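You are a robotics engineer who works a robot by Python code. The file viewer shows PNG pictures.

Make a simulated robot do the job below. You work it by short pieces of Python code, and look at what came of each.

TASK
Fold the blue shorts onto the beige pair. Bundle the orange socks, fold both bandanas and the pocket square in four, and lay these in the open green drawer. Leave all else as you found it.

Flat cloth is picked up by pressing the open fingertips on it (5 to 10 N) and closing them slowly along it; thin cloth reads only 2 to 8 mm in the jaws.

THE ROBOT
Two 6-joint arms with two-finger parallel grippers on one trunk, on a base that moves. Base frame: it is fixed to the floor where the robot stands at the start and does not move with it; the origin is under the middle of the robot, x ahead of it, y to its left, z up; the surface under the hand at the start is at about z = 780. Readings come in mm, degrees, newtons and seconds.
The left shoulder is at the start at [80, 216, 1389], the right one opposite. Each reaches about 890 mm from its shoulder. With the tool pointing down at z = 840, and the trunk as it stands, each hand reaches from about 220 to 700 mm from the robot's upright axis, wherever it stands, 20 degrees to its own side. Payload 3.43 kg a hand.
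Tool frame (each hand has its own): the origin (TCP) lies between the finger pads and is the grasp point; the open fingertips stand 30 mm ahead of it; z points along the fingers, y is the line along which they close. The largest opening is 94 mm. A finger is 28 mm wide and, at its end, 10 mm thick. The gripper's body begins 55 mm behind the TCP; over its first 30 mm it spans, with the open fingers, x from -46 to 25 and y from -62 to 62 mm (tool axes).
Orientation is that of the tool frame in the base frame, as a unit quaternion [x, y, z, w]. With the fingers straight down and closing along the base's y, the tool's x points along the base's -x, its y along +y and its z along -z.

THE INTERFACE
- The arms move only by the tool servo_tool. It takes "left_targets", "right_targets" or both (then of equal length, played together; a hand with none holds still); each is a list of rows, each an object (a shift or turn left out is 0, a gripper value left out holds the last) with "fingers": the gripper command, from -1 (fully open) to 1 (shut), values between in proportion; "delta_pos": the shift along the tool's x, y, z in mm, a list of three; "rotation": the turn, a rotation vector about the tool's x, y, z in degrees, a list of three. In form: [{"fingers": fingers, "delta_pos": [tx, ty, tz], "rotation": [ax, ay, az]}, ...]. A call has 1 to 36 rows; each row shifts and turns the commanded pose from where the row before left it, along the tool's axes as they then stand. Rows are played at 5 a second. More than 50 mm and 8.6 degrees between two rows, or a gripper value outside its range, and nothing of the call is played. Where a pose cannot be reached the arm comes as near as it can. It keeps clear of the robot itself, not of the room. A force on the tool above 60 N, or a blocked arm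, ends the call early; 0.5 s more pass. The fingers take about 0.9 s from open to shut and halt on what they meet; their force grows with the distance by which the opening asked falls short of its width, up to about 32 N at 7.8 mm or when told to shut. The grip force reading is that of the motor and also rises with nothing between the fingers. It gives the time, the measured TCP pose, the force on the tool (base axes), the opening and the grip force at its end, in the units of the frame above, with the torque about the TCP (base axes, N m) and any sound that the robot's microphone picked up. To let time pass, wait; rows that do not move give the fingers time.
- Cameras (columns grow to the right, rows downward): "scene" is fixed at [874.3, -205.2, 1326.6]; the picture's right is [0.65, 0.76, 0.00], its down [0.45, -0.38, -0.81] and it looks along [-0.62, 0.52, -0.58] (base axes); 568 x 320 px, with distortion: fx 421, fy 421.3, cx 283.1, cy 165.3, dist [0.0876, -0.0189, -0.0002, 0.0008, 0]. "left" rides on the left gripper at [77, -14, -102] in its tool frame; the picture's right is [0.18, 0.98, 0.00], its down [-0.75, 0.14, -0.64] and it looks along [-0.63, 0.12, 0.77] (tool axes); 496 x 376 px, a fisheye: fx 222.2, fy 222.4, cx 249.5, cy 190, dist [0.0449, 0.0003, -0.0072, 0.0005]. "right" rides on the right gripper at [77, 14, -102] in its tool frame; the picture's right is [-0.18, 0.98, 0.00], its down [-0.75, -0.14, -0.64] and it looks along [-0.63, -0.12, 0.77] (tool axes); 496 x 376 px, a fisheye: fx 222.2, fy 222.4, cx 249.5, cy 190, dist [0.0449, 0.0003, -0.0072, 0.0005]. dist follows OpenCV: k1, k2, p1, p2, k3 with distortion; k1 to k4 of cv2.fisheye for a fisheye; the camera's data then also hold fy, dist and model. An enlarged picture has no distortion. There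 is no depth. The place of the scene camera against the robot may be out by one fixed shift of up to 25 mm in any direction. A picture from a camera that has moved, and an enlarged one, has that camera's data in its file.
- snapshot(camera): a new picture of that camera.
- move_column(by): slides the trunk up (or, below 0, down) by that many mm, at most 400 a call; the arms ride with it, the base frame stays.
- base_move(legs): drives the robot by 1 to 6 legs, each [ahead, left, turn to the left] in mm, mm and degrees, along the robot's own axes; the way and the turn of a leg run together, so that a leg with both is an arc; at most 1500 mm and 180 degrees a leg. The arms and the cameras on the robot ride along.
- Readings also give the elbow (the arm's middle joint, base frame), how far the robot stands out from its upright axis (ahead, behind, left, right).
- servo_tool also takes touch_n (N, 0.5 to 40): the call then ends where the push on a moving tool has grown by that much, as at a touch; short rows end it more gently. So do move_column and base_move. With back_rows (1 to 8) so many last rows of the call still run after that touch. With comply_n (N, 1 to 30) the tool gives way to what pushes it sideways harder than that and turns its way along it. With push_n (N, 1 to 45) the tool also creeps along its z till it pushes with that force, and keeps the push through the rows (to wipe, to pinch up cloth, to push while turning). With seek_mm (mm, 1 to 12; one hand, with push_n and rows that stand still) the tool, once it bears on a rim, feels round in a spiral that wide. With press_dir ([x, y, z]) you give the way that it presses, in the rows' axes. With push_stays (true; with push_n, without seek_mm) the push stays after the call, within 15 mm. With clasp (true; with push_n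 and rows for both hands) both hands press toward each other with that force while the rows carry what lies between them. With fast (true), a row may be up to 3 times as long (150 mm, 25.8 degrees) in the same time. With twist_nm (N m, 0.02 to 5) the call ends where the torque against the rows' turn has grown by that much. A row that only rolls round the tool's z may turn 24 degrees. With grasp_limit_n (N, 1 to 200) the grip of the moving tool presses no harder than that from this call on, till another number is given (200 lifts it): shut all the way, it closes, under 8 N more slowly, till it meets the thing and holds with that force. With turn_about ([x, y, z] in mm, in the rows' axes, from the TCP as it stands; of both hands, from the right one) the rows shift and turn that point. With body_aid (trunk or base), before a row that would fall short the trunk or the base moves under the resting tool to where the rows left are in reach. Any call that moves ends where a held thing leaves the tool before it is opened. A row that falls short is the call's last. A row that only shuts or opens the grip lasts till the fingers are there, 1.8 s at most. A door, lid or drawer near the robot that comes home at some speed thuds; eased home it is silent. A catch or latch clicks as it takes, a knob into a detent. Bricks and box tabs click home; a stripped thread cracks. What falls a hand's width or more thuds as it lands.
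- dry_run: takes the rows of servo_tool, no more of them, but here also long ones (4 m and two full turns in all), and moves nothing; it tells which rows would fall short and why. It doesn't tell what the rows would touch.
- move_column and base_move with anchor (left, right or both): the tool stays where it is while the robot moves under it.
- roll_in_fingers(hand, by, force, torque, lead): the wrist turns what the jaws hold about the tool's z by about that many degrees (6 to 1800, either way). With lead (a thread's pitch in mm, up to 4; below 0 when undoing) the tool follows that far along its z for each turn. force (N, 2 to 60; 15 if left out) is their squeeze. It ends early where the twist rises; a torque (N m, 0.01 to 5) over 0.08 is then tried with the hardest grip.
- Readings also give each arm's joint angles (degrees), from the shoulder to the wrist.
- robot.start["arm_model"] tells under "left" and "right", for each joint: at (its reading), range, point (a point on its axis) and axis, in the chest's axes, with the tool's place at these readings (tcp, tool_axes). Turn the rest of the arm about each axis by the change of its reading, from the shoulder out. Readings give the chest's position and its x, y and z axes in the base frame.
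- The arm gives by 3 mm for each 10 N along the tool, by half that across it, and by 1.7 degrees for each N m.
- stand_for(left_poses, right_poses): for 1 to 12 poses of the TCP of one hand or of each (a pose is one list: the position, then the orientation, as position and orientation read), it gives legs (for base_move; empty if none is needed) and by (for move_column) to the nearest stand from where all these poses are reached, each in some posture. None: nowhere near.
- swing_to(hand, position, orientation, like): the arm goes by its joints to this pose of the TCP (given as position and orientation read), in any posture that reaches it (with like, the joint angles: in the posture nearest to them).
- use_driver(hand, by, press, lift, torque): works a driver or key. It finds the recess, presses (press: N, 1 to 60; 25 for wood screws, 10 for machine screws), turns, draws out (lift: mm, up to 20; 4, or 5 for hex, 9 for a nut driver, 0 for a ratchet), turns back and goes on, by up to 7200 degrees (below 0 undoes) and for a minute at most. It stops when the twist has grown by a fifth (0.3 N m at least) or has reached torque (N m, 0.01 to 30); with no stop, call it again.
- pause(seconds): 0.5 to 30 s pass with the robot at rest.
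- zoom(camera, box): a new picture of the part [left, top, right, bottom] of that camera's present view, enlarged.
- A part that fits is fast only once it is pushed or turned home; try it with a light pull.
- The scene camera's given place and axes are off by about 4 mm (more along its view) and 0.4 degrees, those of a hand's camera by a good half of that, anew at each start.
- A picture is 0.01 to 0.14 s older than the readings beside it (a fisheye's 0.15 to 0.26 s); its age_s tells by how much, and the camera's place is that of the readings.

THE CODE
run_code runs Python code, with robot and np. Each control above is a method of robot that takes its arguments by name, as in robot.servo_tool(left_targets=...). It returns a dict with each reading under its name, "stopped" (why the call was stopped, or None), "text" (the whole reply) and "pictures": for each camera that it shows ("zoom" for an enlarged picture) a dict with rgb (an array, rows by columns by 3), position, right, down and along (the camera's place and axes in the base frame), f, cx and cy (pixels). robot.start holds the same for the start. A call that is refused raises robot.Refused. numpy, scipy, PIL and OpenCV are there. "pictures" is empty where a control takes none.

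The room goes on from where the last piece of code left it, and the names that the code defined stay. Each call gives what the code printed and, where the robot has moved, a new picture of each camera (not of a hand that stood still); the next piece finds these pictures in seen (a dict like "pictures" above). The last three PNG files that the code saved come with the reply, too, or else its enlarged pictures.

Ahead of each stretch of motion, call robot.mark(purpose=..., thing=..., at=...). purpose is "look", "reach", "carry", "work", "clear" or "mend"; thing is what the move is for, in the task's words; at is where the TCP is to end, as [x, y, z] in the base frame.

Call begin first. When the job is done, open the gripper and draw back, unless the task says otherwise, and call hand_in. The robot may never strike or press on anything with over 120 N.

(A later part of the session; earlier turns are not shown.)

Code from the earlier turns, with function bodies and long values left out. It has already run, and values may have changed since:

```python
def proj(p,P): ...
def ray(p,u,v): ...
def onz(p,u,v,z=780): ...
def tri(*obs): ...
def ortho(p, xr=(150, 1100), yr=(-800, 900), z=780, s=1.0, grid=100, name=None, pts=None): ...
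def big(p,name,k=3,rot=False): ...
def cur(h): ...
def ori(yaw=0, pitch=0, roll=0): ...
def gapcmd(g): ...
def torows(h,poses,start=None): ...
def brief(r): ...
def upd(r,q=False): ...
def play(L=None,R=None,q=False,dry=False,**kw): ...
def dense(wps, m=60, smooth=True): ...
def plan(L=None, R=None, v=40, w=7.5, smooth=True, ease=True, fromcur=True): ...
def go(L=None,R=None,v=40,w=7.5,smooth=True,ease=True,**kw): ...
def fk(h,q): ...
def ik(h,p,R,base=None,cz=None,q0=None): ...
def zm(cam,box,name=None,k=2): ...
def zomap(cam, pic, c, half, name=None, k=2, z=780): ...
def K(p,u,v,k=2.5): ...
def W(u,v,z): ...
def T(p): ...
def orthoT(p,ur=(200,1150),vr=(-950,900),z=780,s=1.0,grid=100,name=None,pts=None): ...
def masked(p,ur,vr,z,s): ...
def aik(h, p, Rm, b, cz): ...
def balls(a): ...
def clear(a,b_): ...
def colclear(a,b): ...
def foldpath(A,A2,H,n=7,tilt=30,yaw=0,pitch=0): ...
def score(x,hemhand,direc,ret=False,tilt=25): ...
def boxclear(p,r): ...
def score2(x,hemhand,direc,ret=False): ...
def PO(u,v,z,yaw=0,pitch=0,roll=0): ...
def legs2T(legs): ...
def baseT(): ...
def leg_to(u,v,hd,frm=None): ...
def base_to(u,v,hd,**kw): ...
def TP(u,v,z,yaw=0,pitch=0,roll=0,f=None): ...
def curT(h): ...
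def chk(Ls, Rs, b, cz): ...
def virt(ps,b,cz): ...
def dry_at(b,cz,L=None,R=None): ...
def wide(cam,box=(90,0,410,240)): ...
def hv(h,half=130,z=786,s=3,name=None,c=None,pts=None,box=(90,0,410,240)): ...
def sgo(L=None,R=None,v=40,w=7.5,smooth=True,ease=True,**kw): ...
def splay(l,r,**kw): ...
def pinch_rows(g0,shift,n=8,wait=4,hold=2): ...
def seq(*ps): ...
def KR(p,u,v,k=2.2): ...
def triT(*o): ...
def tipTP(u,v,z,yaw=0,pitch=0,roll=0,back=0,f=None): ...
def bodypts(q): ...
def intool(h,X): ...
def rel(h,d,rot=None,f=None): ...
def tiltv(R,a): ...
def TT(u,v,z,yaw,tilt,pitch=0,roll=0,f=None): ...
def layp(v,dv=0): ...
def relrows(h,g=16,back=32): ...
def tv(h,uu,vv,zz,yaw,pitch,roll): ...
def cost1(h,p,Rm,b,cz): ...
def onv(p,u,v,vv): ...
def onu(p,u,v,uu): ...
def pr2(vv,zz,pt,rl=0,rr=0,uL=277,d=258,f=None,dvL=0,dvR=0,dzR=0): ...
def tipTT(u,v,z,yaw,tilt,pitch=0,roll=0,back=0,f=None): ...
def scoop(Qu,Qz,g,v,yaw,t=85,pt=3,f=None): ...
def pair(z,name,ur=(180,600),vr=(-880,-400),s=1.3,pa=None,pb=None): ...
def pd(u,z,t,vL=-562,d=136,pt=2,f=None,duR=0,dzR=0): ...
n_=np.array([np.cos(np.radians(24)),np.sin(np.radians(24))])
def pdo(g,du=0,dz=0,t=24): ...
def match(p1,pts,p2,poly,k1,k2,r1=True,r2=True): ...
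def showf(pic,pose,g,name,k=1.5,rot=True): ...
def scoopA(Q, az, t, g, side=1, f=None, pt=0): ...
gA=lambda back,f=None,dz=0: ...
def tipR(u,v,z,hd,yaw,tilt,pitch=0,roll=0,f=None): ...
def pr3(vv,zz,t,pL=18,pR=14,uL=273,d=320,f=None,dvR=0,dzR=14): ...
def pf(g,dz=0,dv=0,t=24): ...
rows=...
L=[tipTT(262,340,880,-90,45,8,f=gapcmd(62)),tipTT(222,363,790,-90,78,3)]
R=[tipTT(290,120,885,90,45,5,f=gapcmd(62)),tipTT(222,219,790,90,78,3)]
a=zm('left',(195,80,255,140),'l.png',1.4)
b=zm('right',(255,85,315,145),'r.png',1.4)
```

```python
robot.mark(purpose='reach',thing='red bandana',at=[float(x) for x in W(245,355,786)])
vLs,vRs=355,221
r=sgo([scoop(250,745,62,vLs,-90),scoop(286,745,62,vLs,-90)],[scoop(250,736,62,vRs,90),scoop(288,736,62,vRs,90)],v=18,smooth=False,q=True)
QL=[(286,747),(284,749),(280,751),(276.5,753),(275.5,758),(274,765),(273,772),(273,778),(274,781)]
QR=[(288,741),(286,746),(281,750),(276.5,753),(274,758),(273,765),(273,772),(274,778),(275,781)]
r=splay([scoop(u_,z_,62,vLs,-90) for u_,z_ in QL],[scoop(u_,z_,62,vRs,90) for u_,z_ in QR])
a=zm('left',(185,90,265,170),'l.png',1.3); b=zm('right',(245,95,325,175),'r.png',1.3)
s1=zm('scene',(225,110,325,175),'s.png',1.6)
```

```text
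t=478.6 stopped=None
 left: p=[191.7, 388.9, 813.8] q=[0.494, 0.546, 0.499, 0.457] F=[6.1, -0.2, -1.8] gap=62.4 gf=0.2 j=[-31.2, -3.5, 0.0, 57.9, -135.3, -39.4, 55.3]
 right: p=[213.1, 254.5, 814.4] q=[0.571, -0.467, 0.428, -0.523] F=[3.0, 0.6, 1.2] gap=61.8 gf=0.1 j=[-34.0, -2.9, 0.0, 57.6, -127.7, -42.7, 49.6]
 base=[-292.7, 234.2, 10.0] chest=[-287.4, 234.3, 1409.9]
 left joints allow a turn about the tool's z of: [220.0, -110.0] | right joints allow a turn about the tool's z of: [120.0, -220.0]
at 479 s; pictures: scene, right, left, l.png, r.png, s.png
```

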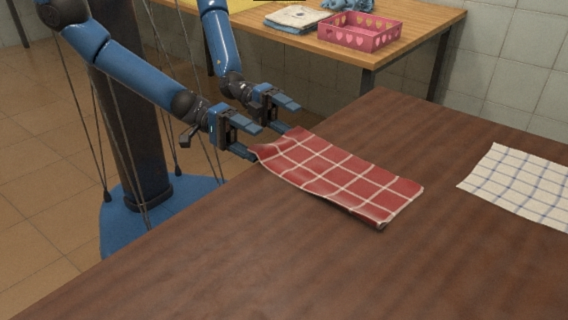

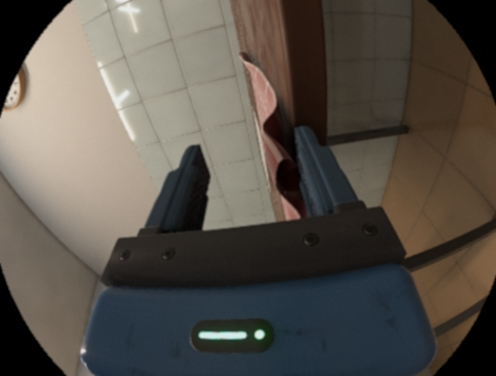

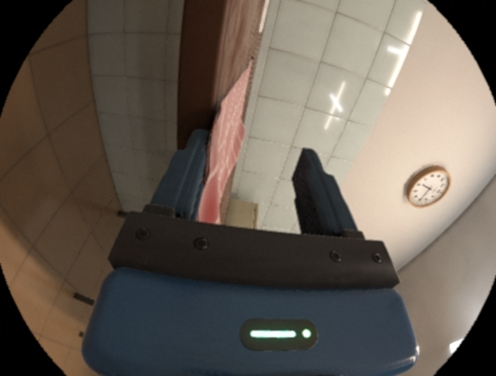

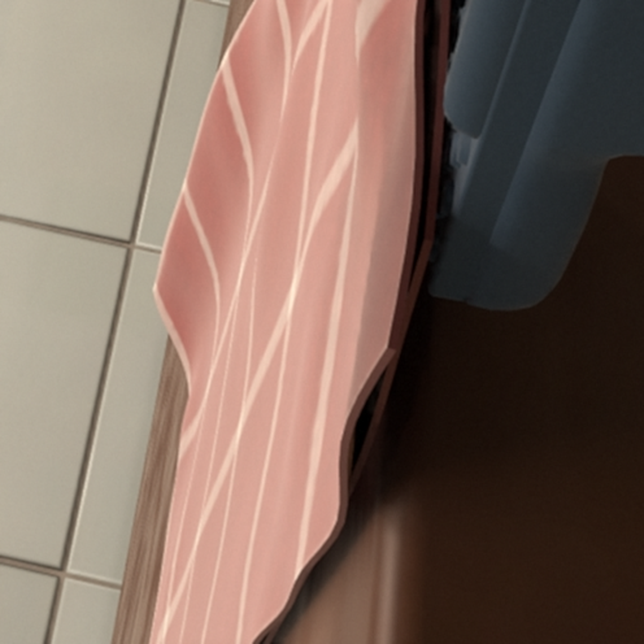

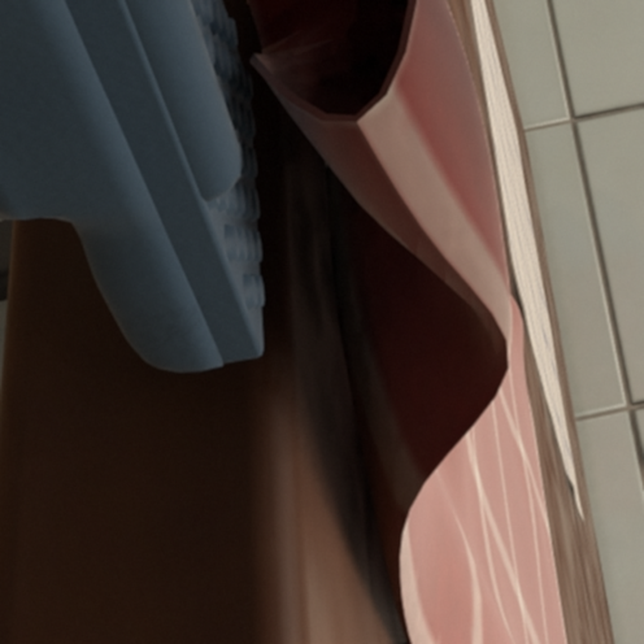

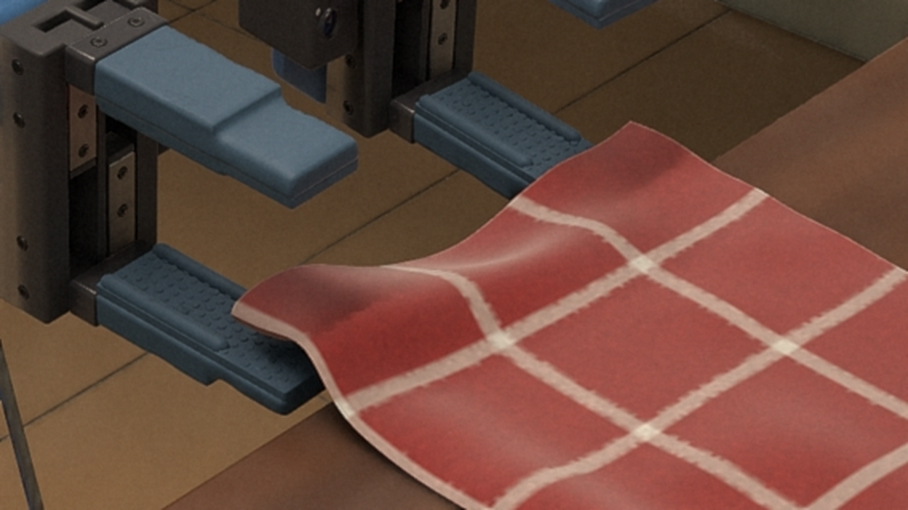

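```python
Qs=[(275,782,50),(276,783,38),(277,784,26),(277,785,16),(277,786,8),(277,787,2),(277,787.3,2),(277,787.6,2)]
fs=[None]*5+[1.0]*3
r=splay([scoop(u_,z_,g,vLs,-90,f=f) for (u_,z_,g),f in zip(Qs,fs)],[scoop(u_-1,z_,g,vRs,90,f=f) for (u_,z_,g),f in zip(Qs,fs)])
robot.mark(purpose='carry',thing='red bandana',at=[float(x) for x in W(402,355,1290)])
r=sgo([tipTT(283,vLs,830,-90,80,3),tipTT(312,vLs,890,-90,72,3)],[tipTT(282,vRs-1,830,90,80,3),tipTT(311,vRs-2,890,90,72,3)],v=20)
a=zm('left',(170,50,330,210),'l.png',1.3); b=zm('right',(170,50,330,210),'r.png',1.3)
```

```text
t=480.3 stopped=None
 left: p=[191.8, 389.2, 791.5] q=[0.494, 0.55, 0.498, 0.454] F=[4.2, -0.5, -3.3] gap=2.4 gf=31.8 j=[-31.4, 0.1, 0.0, 48.7, -138.6, -43.3, 60.4]
 right: p=[211.4, 252.8, 791.3] q=[0.567, -0.469, 0.425, -0.527] F=[3.5, 1.8, 1.0] gap=2.2 gf=31.4 j=[-34.0, 0.7, 0.0, 47.4, -132.9, -47.0, 57.4]
 base=[-292.7, 234.2, 10.0] chest=[-287.4, 234.4, 1409.9]
 left joints allow a turn about the tool's z of: [230.0, -110.0] | right joints allow a turn about the tool's z of: [110.0, -230.0]
t=482.3 stopped=None
 left: p=[227.6, 393.9, 899.2] q=[0.539, 0.601, 0.433, 0.4] F=[5.6, -0.4, -1.5] gap=2.4 gf=32.5 j=[-26.9, -8.4, 0.0, 89.7, -65.2, -23.5, -18.8]
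 right: p=[247.5, 257.5, 899.4] q=[0.624, -0.514, 0.37, -0.458] F=[2.8, 0.5, 1.6] gap=2.2 gf=31.2 j=[-28.7, -8.5, 0.0, 89.9, -67.7, -28.0, -15.4]
 base=[-292.7, 234.2, 10.0] chest=[-287.5, 234.3, 1409.9]
 left joints allow a turn about the tool's z of: [150.0, -190.0] | right joints allow a turn about the tool's z of: [190.0, -150.0]
at 482 s; pictures: scene, right, left, l.png, r.png
```

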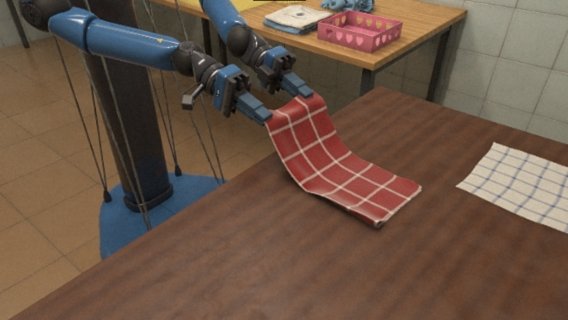

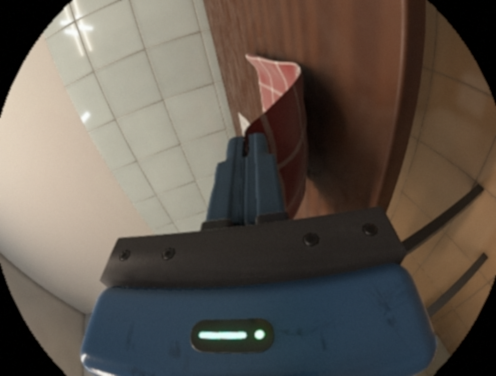

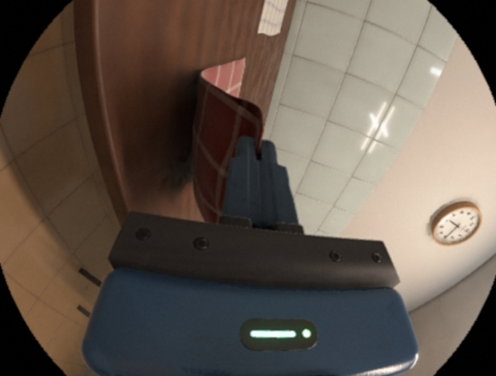

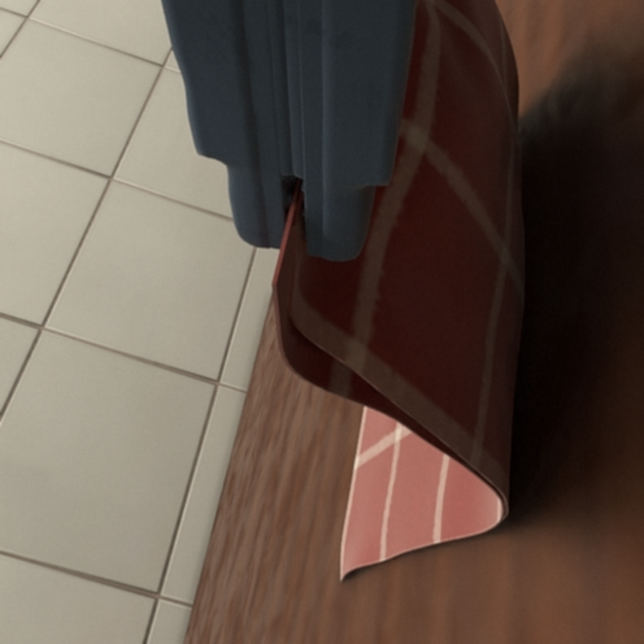

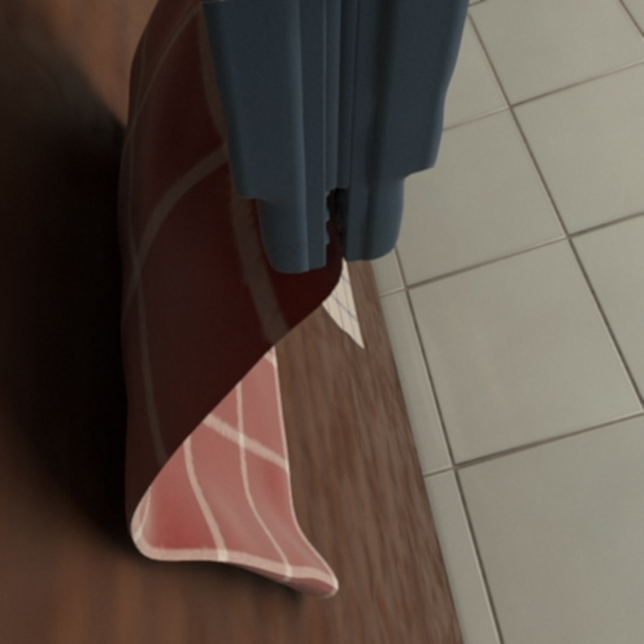

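```python
L=[tipTT(370,vLs,1030,-90,62,3),tipTT(410,vLs,1160,-90,62,3),tipTT(420,vLs,1280,-90,68,3)]
R=[tipTT(370,219,1030,90,62,3),tipTT(412,219,1160,90,62,3),tipTT(423,219,1280,90,68,3)]
r=sgo(L,R,v=30,q=True)
s1=zm('scene',(200,0,420,160),'s.png',1.4)
r=base_to(-240,-612,0)
print(curT('left'),curT('right'))
robot.pause(seconds=1.0)
a=zm('left',(0,40,170,300)); b=zm('right',(340,0,496,260))
pair(943,'top.png'); pair(815,'f.png')
```

```text
t=492.0 stopped=None
 left: p=[481.8, -493.9, 1290.9] q=[0.567, 0.605, 0.4, 0.391] F=[4.8, -1.9, -0.5] gap=2.4 gf=32.2 j=[-19.6, 29.0, 0.0, 121.1, -13.5, -83.0, -81.5]
 right: p=[500.3, -632.6, 1290.3] q=[0.626, -0.545, 0.356, -0.43] F=[4.0, 1.4, 1.9] gap=2.2 gf=31.5 j=[-19.8, 29.0, 0.0, 121.1, -16.8, -83.5, -79.7]
 base=[-147.7, -640.5, 7.3] chest=[-148.8, -643.4, 1409.9]
baseT [-240.7 -611.6   -1.2]
[ 403.5 -559.7 1290.9] [ 401.3 -699.6 1290.3]
at 493 s; pictures: scene, right, left, s.png, top.png, f.png
```

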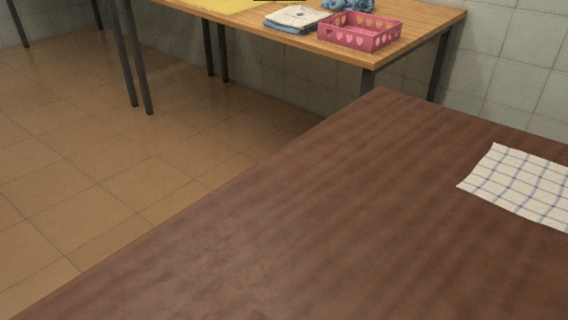

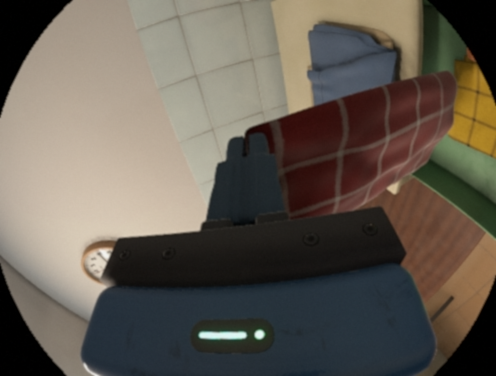

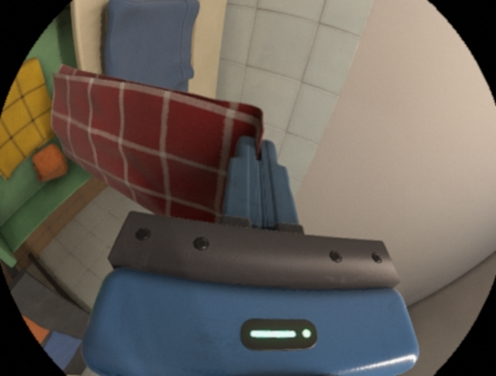

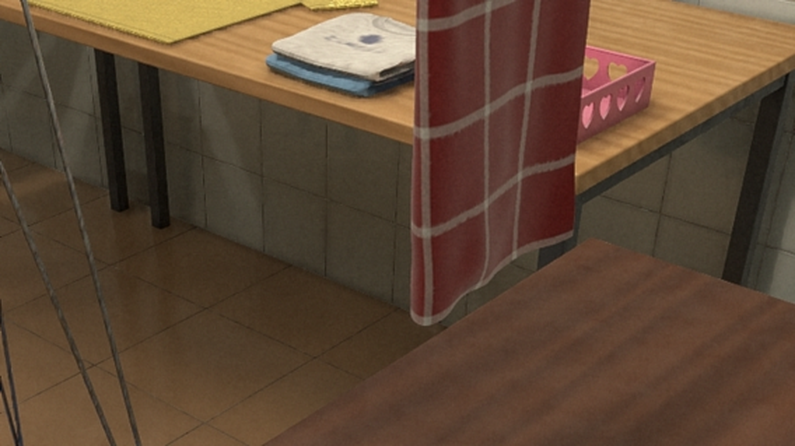

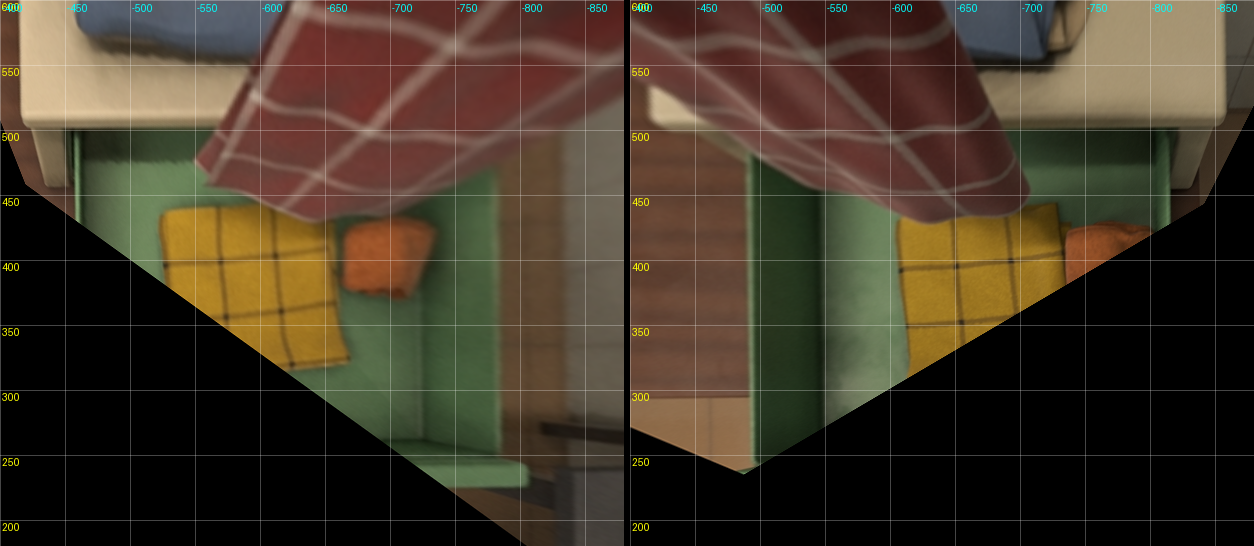

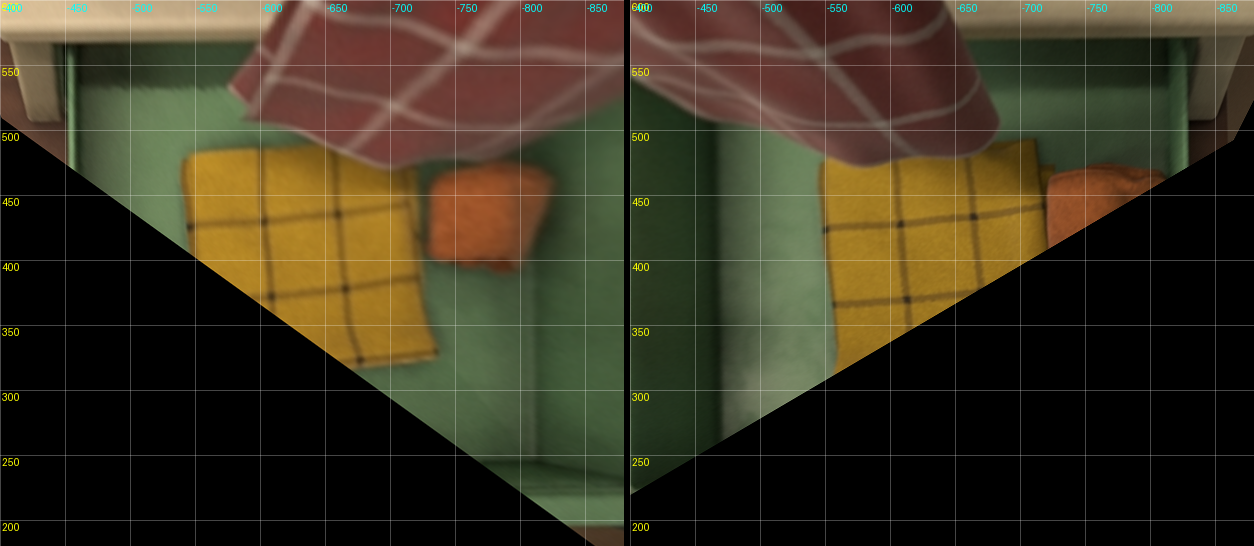

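```python
P=[pd(440,1235,64,vL=-566),pd(458,1185,58,vL=-569),pd(474,1162,56,vL=-570),pd(422,1137,52,vL=-570),pd(340,1082,44,vL=-570),pd(258,978,32,vL=-570)]
robot.mark(purpose='work',thing='red bandana',at=[float(x) for x in P[-1][0][0]])
r=sgo([p[0] for p in P[:3]],[p[1] for p in P[:3]],v=18,q=True)
r=sgo([p[0] for p in P[3:]],[p[1] for p in P[3:]],v=20)
a=zm('left',(170,30,350,210),'l.png',1.4); b=zm('right',(150,30,330,210),'r.png',1.4)
pair(820,'f.png',ur=(200,540),vr=(-800,-460),s=1.8)
```

```text
t=499.8 stopped=None
 left: p=[322.8, -526.9, 1002.4] q=[0.631, 0.725, 0.197, 0.192] F=[2.5, -0.4, -1.6] gap=2.4 gf=32.2 j=[-28.1, 0.7, 0.0, 119.7, -13.0, -90.9, -65.2]
 right: p=[343.4, -664.1, 1003.0] q=[0.732, -0.623, 0.165, -0.22] F=[2.3, 0.8, 0.5] gap=2.2 gf=31.4 j=[-21.9, -1.3, 0.0, 122.0, -8.6, -89.9, -72.2]
 base=[-147.7, -640.5, 7.3] chest=[-149.0, -642.6, 1409.9]
 left joints allow a turn about the tool's z of: [100.0, -230.0] | right joints allow a turn about the tool's z of: [240.0, -100.0]
at 500 s; pictures: scene, right, left, l.png, r.png, f.png
```

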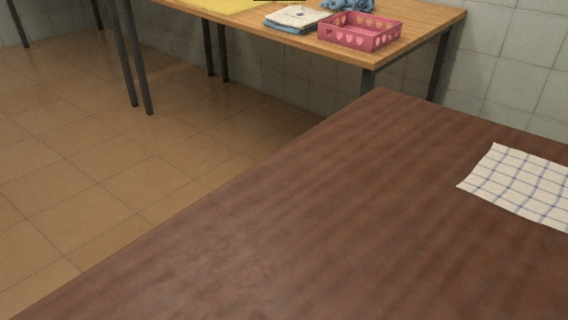

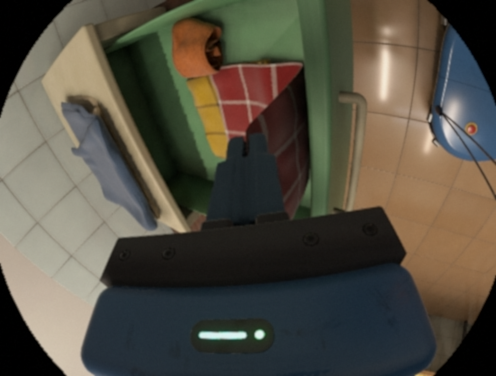

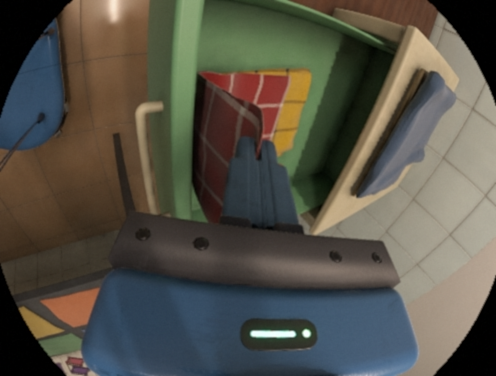

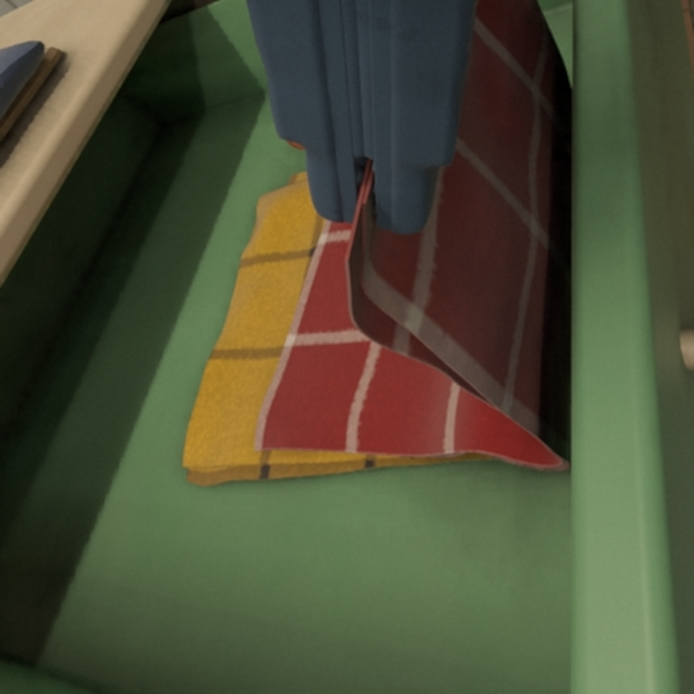

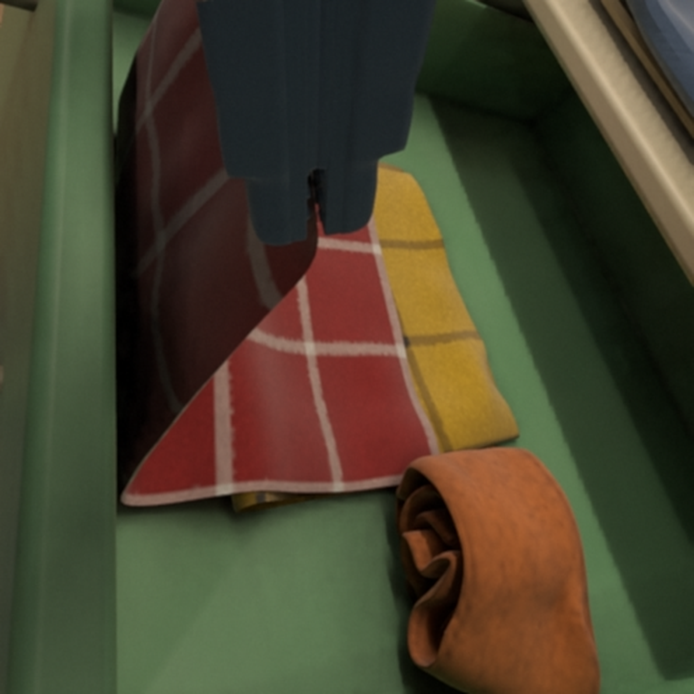

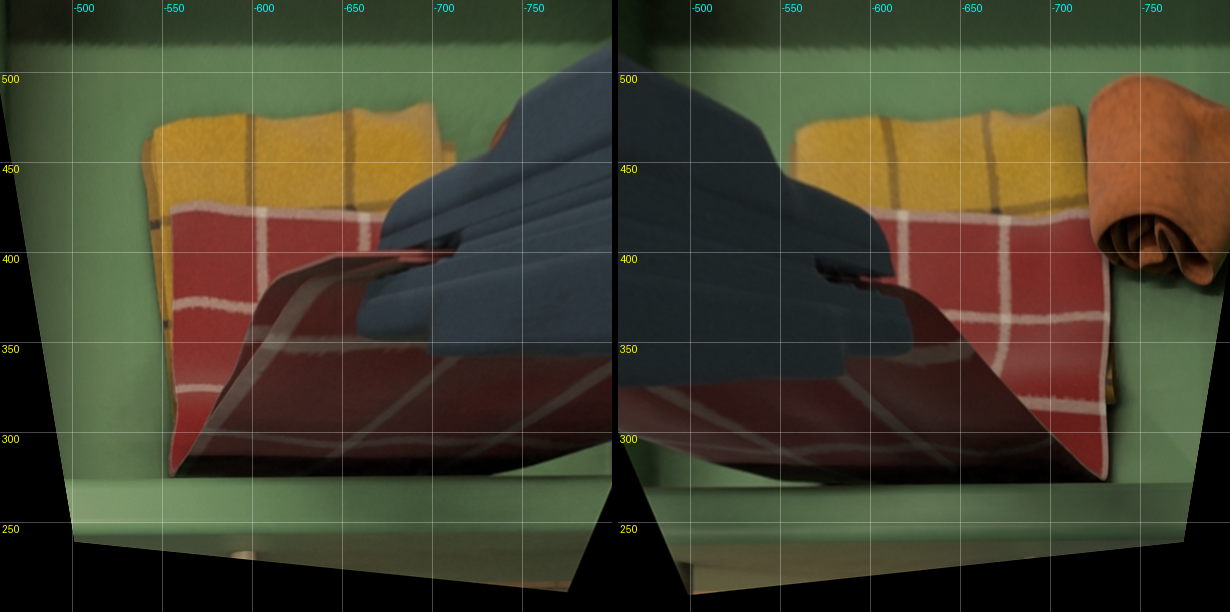

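```python
P2=[pd(322,948,27,vL=-571),pd(372,892,22,vL=-572),pd(392,855,20,vL=-572),pd(397,838,20,vL=-572)]
r=sgo([p[0] for p in P2],[p[1] for p in P2],v=17)
a=zm('left',(130,20,370,260),'l.png',1.4); b=zm('right',(130,20,370,260),'r.png',1.4)
```

```text
t=503.6 stopped=None
 left: p=[467.9, -508.1, 867.4] q=[0.647, 0.742, 0.122, 0.127] F=[2.8, 0.4, 1.9] gap=2.4 gf=31.6 j=[-18.2, 24.9, 0.0, 65.1, -4.9, -70.3, -70.7]
 right: p=[487.6, -643.6, 866.8] q=[0.747, -0.641, 0.104, -0.147] F=[2.3, 0.4, 0.4] gap=2.2 gf=31.6 j=[-14.4, 23.2, 0.0, 67.6, -2.9, -70.3, -76.4]
 base=[-147.7, -640.5, 7.3] chest=[-149.1, -642.7, 1409.9]
 left joints allow a turn about the tool's z of: [100.0, -240.0] | right joints allow a turn about the tool's z of: [240.0, -90.0]
at 504 s; pictures: scene, right, left, l.png, r.png
```

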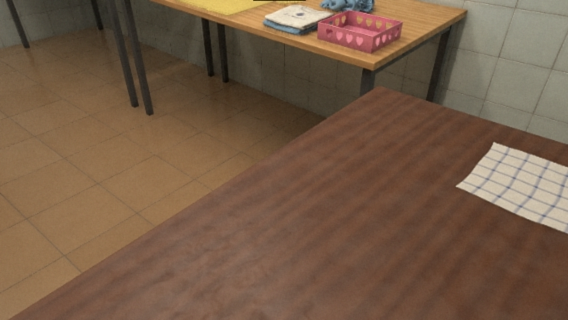

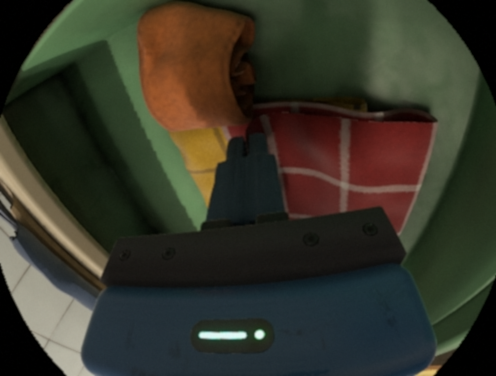

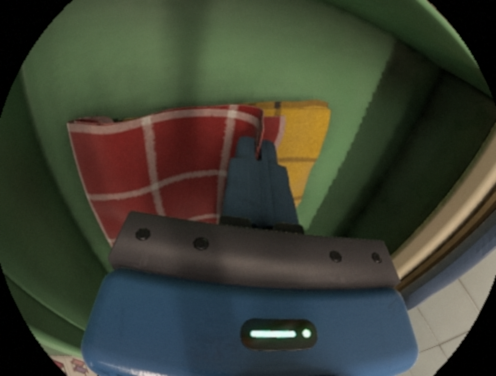

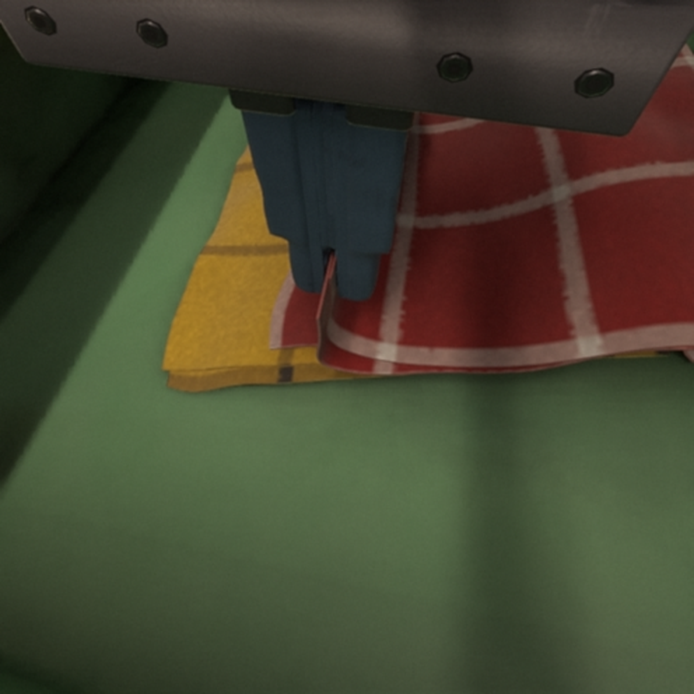

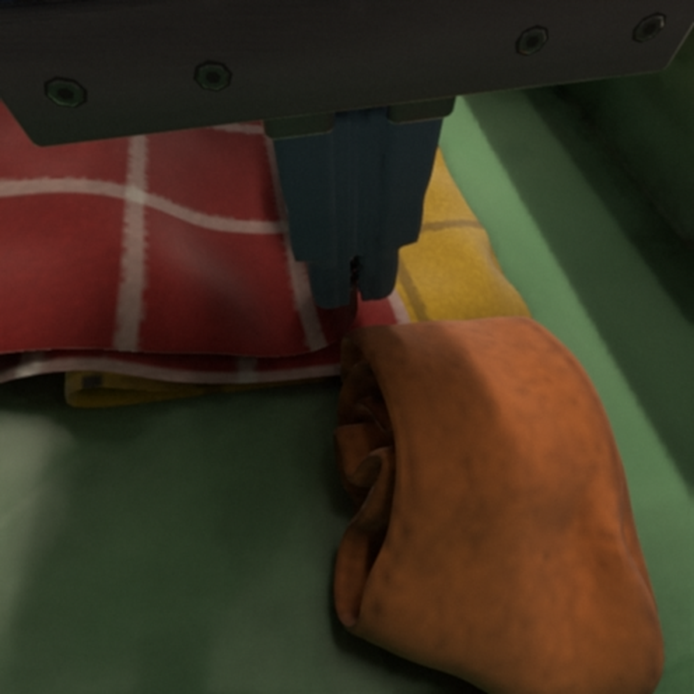

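```python
for z in (820,828):
    print(z,'L stripe',T(onz(*KR(a,387,350,1.4),z)),T(onz(*KR(a,405,220,1.4),z)),'tail',T(onz(*KR(a,271,347,1.4),z)),'| R stripe',T(onz(*KR(b,315,345,1.4),z)),'2nd',T(onz(*KR(b,127,345,1.4),z)),'tail',T(onz(*KR(b,405,310,1.4),z)))
print('cross',triT(KR(a,560,195,1.4),KR(b,145,125,1.4)))
pair(826,'f.png',ur=(230,500),vr=(-780,-510),s=2.2,pa=robot.snapshot(camera='left')['pictures']['left'],pb=robot.snapshot(camera='right')['pictures']['right'])
```

```text
820 L stripe [ 386.9 -552.8  820. ] [ 386.4 -604.5  820. ] tail [ 428.5 -552.7  820. ] | R stripe [ 389.4 -725.9  820. ] 2nd [ 335.5 -724.4  820. ] tail [ 425.3 -713.7  820. ]
828 L stripe [ 384.1 -549.1  828. ] [ 383.6 -597.8  828. ] tail [ 423.3 -549.1  828. ] | R stripe [ 386.4 -729.6  828. ] 2nd [ 335.7 -728.2  828. ] tail [ 420.1 -718.2  828. ]
cross (array([ 331. , -619.9,  809.1]), array([0.3, 0.3]))
at 504 s; pictures: f.png
```

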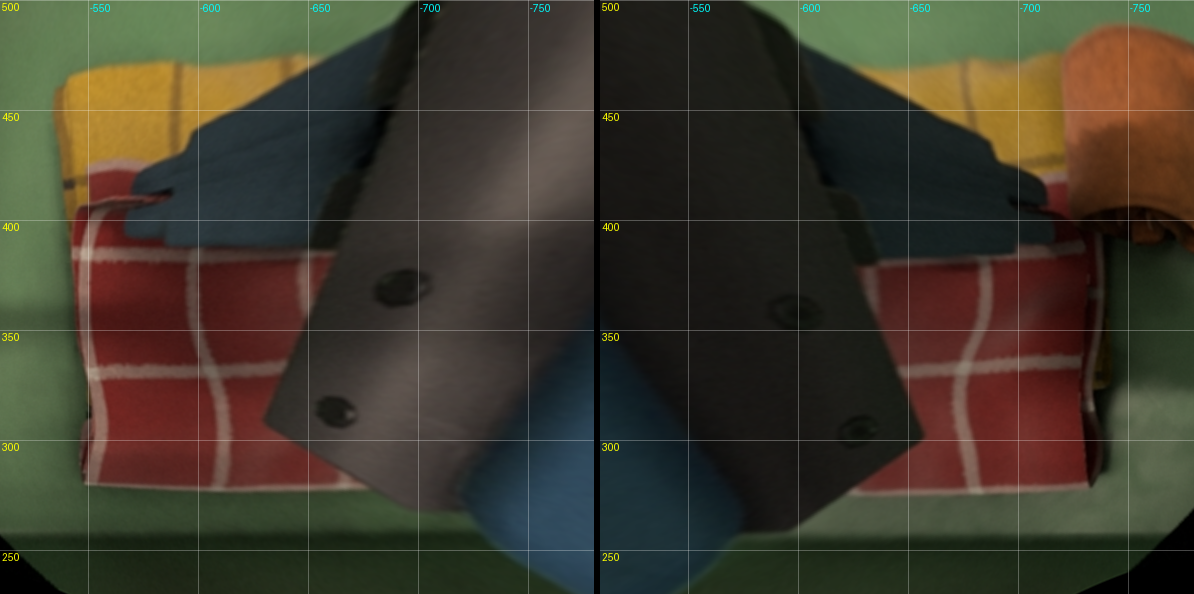

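```python
robot.mark(purpose='clear',thing='red bandana',at=[float(x) for x in W(330,-572,1020)])
n_=np.array([np.cos(np.radians(20)),np.sin(np.radians(20))])
def pdo(g,du=0,dz=0,t=20): return pd(386+n_[0]*g/2+du,834+n_[1]*g/2+dz,t,vL=-572,f=gapcmd(g) if g else None)
rows=[pdo(0,7,3),pdo(0,3,1),pdo(0),pdo(12),pdo(24),pdo(32),pdo(32,0,1),pdo(32,1,10),pdo(32,1,26),pdo(32,0,50),pdo(32,-6,80,23),pdo(32,-18,110,26),pdo(32,-35,138,29),pdo(32,-48,155,31),pdo(32,-54,162,32)]
r=splay([p[0] for p in rows],[p[1] for p in rows])
a=zm('left',(120,20,330,230),'l.png',1.5); b=zm('right',(180,0,390,210),'r.png',1.5)
pair(822,'f.png',ur=(230,540),vr=(-820,-480),s=1.8)
```

```text
t=507.2 stopped=None
 left: p=[411.6, -514.6, 1026.1] q=[0.629, 0.726, 0.196, 0.195] F=[2.7, 1.1, -0.4] gap=32.4 gf=0.1 j=[-22.1, 14.0, 0.0, 107.2, -9.9, -90.4, -70.0]
 right: p=[433.4, -652.8, 1027.3] q=[0.731, -0.624, 0.166, -0.218] F=[1.2, -0.1, 1.3] gap=31.6 gf=0.0 j=[-17.2, 12.9, 0.0, 109.0, -6.5, -90.6, -76.2]
 base=[-147.7, -640.5, 7.3] chest=[-148.8, -642.6, 1409.9]
 left joints allow a turn about the tool's z of: [100.0, -240.0] | right joints allow a turn about the tool's z of: [240.0, -90.0]
at 507 s; pictures: scene, right, left, l.png, r.png, f.png
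```

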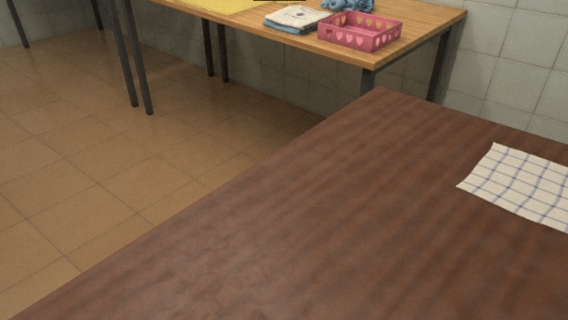

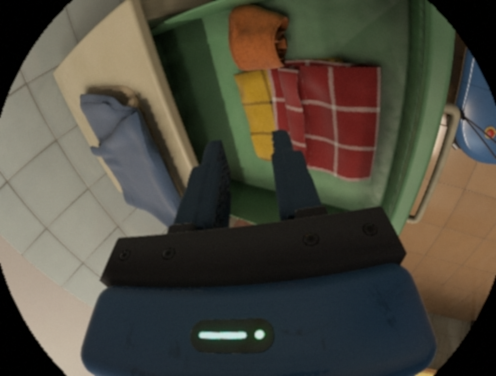

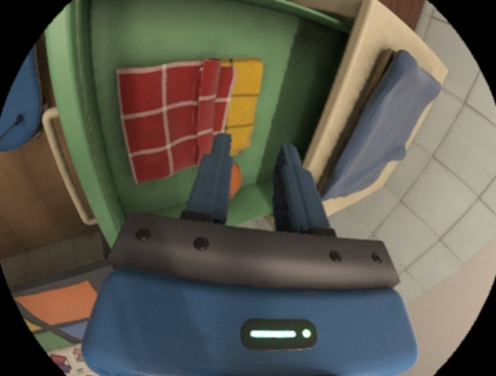

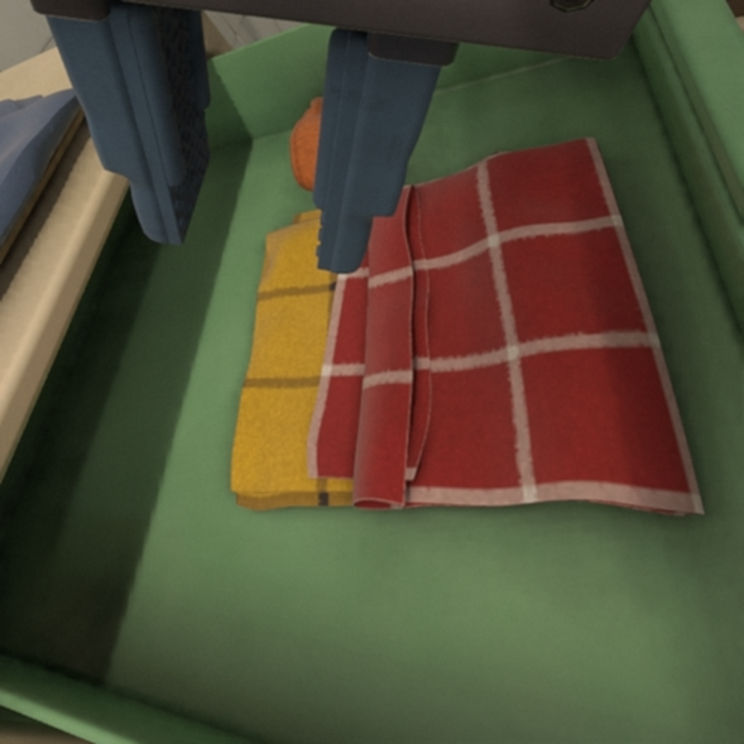

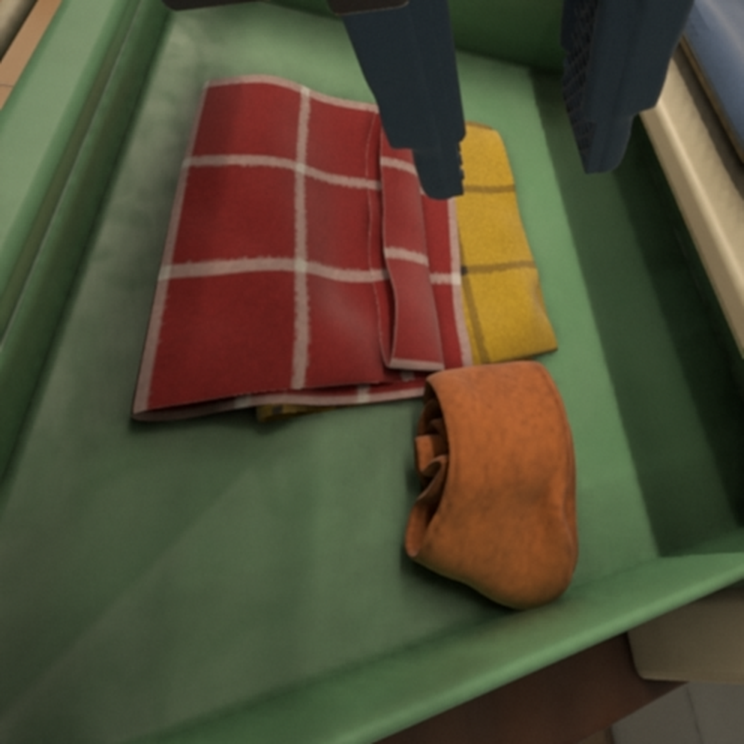

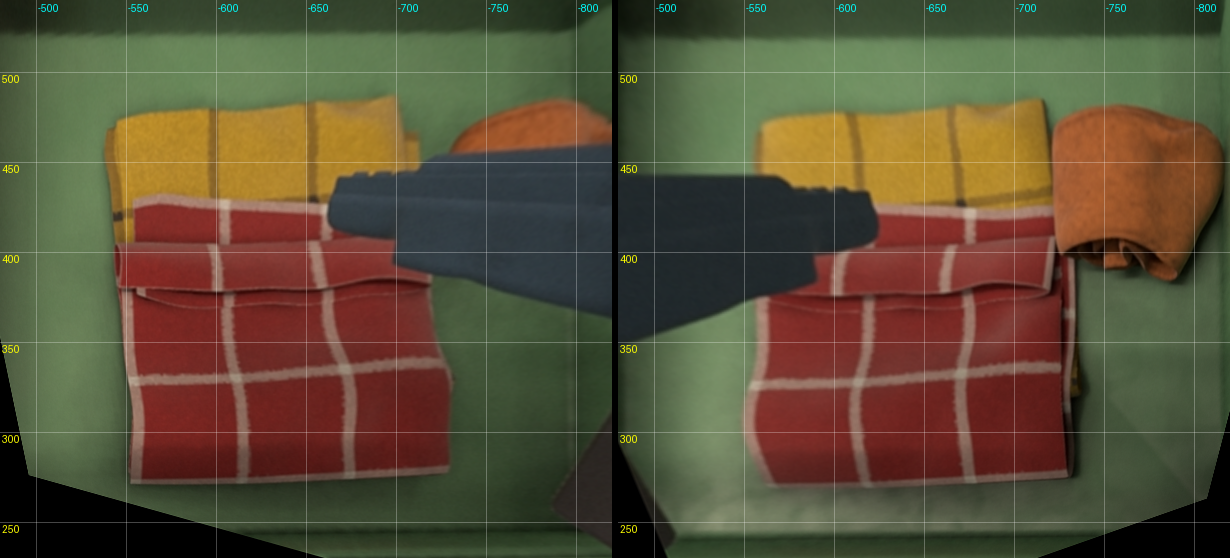

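```python
a=zm('left',(150,45,250,145),'l.png',1.6); b=zm('right',(262,50,362,150),'r.png',1.6)
```

```text
at 507 s; pictures: l.png, r.png
```

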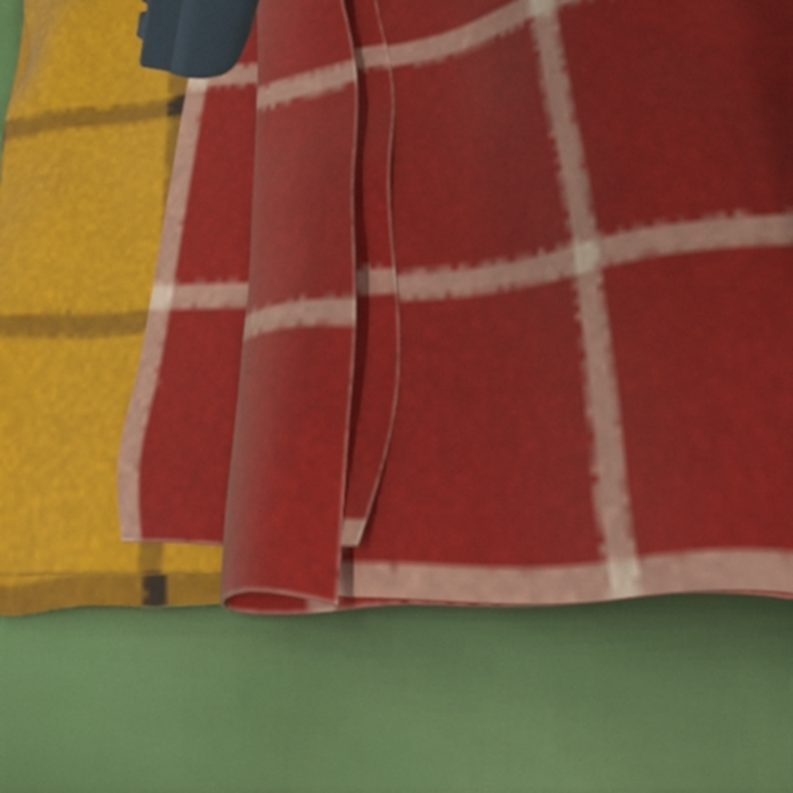

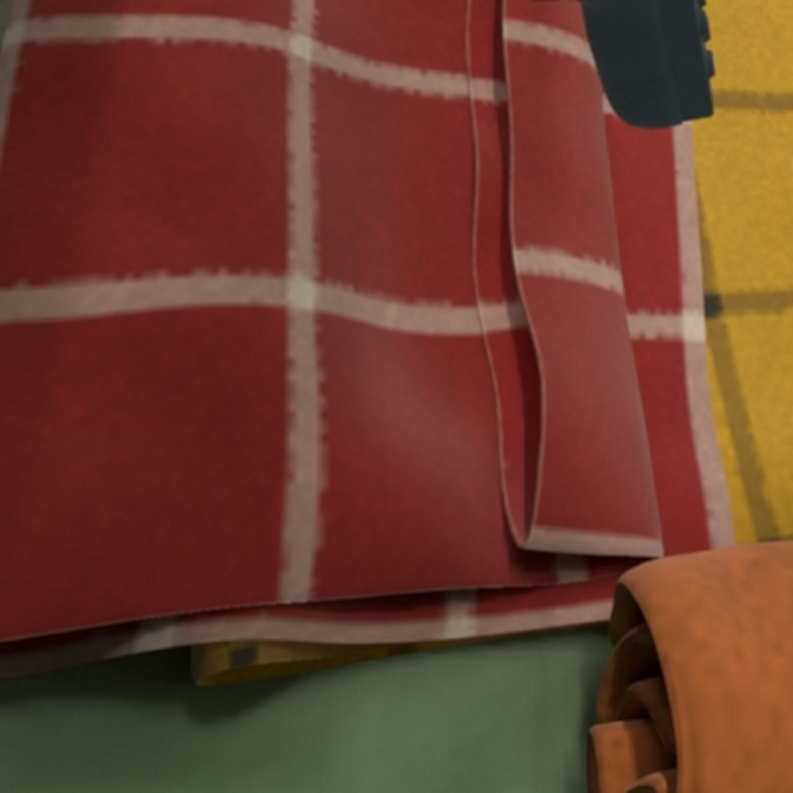

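```python
k=1.6
print('cross 1',triT(KR(a,586,258,k),KR(b,300,45,k)),'cross 2',triT(KR(a,543,8,k),KR(b,302,293,k)))
print('inner edge 1',triT(KR(a,397,282,k),KR(b,472,88,k)),'2',triT(KR(a,389,56,k),KR(b,481,317,k)))
print('outer edge 1',triT(KR(a,356,311,k),KR(b,505,30,k)),'2',triT(KR(a,356,74,k),KR(b,516,261,k)))
print('tail 1',triT(KR(a,161,297,k),KR(b,683,112,k)),'2',triT(KR(a,196,80,k),KR(b,694,327,k)))
```

```text
cross 1 (array([ 328.8, -611.5,  820.1]), array([1.6, 1.6])) cross 2 (array([ 333.6, -670.2,  821.6]), array([1.3, 1.3]))
inner edge 1 (array([ 372.8, -611.7,  810.2]), array([1., 1.])) 2 (array([ 375.4, -669.3,  809.8]), array([1.1, 1.1]))
outer edge 1 (array([ 377.4, -600.9,  821.7]), array([1.1, 1.1])) 2 (array([ 380.4, -659.9,  818.6]), array([1.1, 1.1]))
tail 1 (array([ 433.6, -610.5,  808. ]), array([1., 1.])) 2 (array([ 430.6, -669.6,  808. ]), array([1.5, 1.5]))
at 507 s; pictures: none, as the robot has not moved
```

```python
robot.mark(purpose='mend',thing='red bandana',at=[float(x) for x in W(370,-585,858)])
def st(Qu,Qz,g=40,t=20,dzR=0): return scoop(Qu,Qz,g,-578,-90,t,2),scoop(Qu+2,Qz+dzR,g,-700,90,t,2)
P=[st(352,900),st(358,828)]
l,r_=plan([p[0] for p in P],[p[1] for p in P],26,7); play(l,r_,dry=True)
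```

```text
every row is in reach
at 507 s; pictures: scene
```

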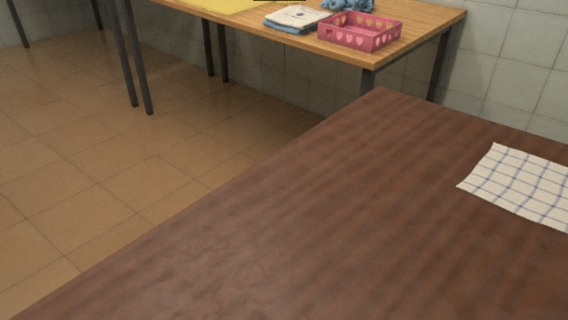

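```python
def st(Qu,Qz,g=40,t=20,dzR=0): return scoop(Qu,Qz,g,-573,-90,t,2),scoop(Qu+3,Qz+dzR,g,-703,90,t,2)
P=[st(352,900),st(358,828)]
r=sgo([p[0] for p in P],[p[1] for p in P],v=26)
a2=zm('left',(170,60,310,200),'l.png',1.6); b2=zm('right',(200,60,340,200),'r.png',1.6)
```

```text
t=509.2 stopped=None
 left: p=[446.9, -511.4, 863.5] q=[0.644, 0.745, 0.122, 0.125] F=[1.1, -2.6, 1.3] gap=40.2 gf=0.1 j=[-19.1, 21.2, 0.0, 70.2, -5.4, -71.9, -69.3]
 right: p=[469.8, -641.1, 862.3] q=[0.748, -0.641, 0.099, -0.141] F=[1.5, 1.4, 0.3] gap=39.7 gf=0.1 j=[-15.4, 20.8, 0.0, 70.6, -3.0, -71.9, -75.4]
 base=[-147.7, -640.5, 7.3] chest=[-148.8, -642.6, 1409.9]
 left joints allow a turn about the tool's z of: [100.0, -240.0] | right joints allow a turn about the tool's z of: [240.0, -90.0]
at 509 s; pictures: scene, right, left, l.png, r.png
```

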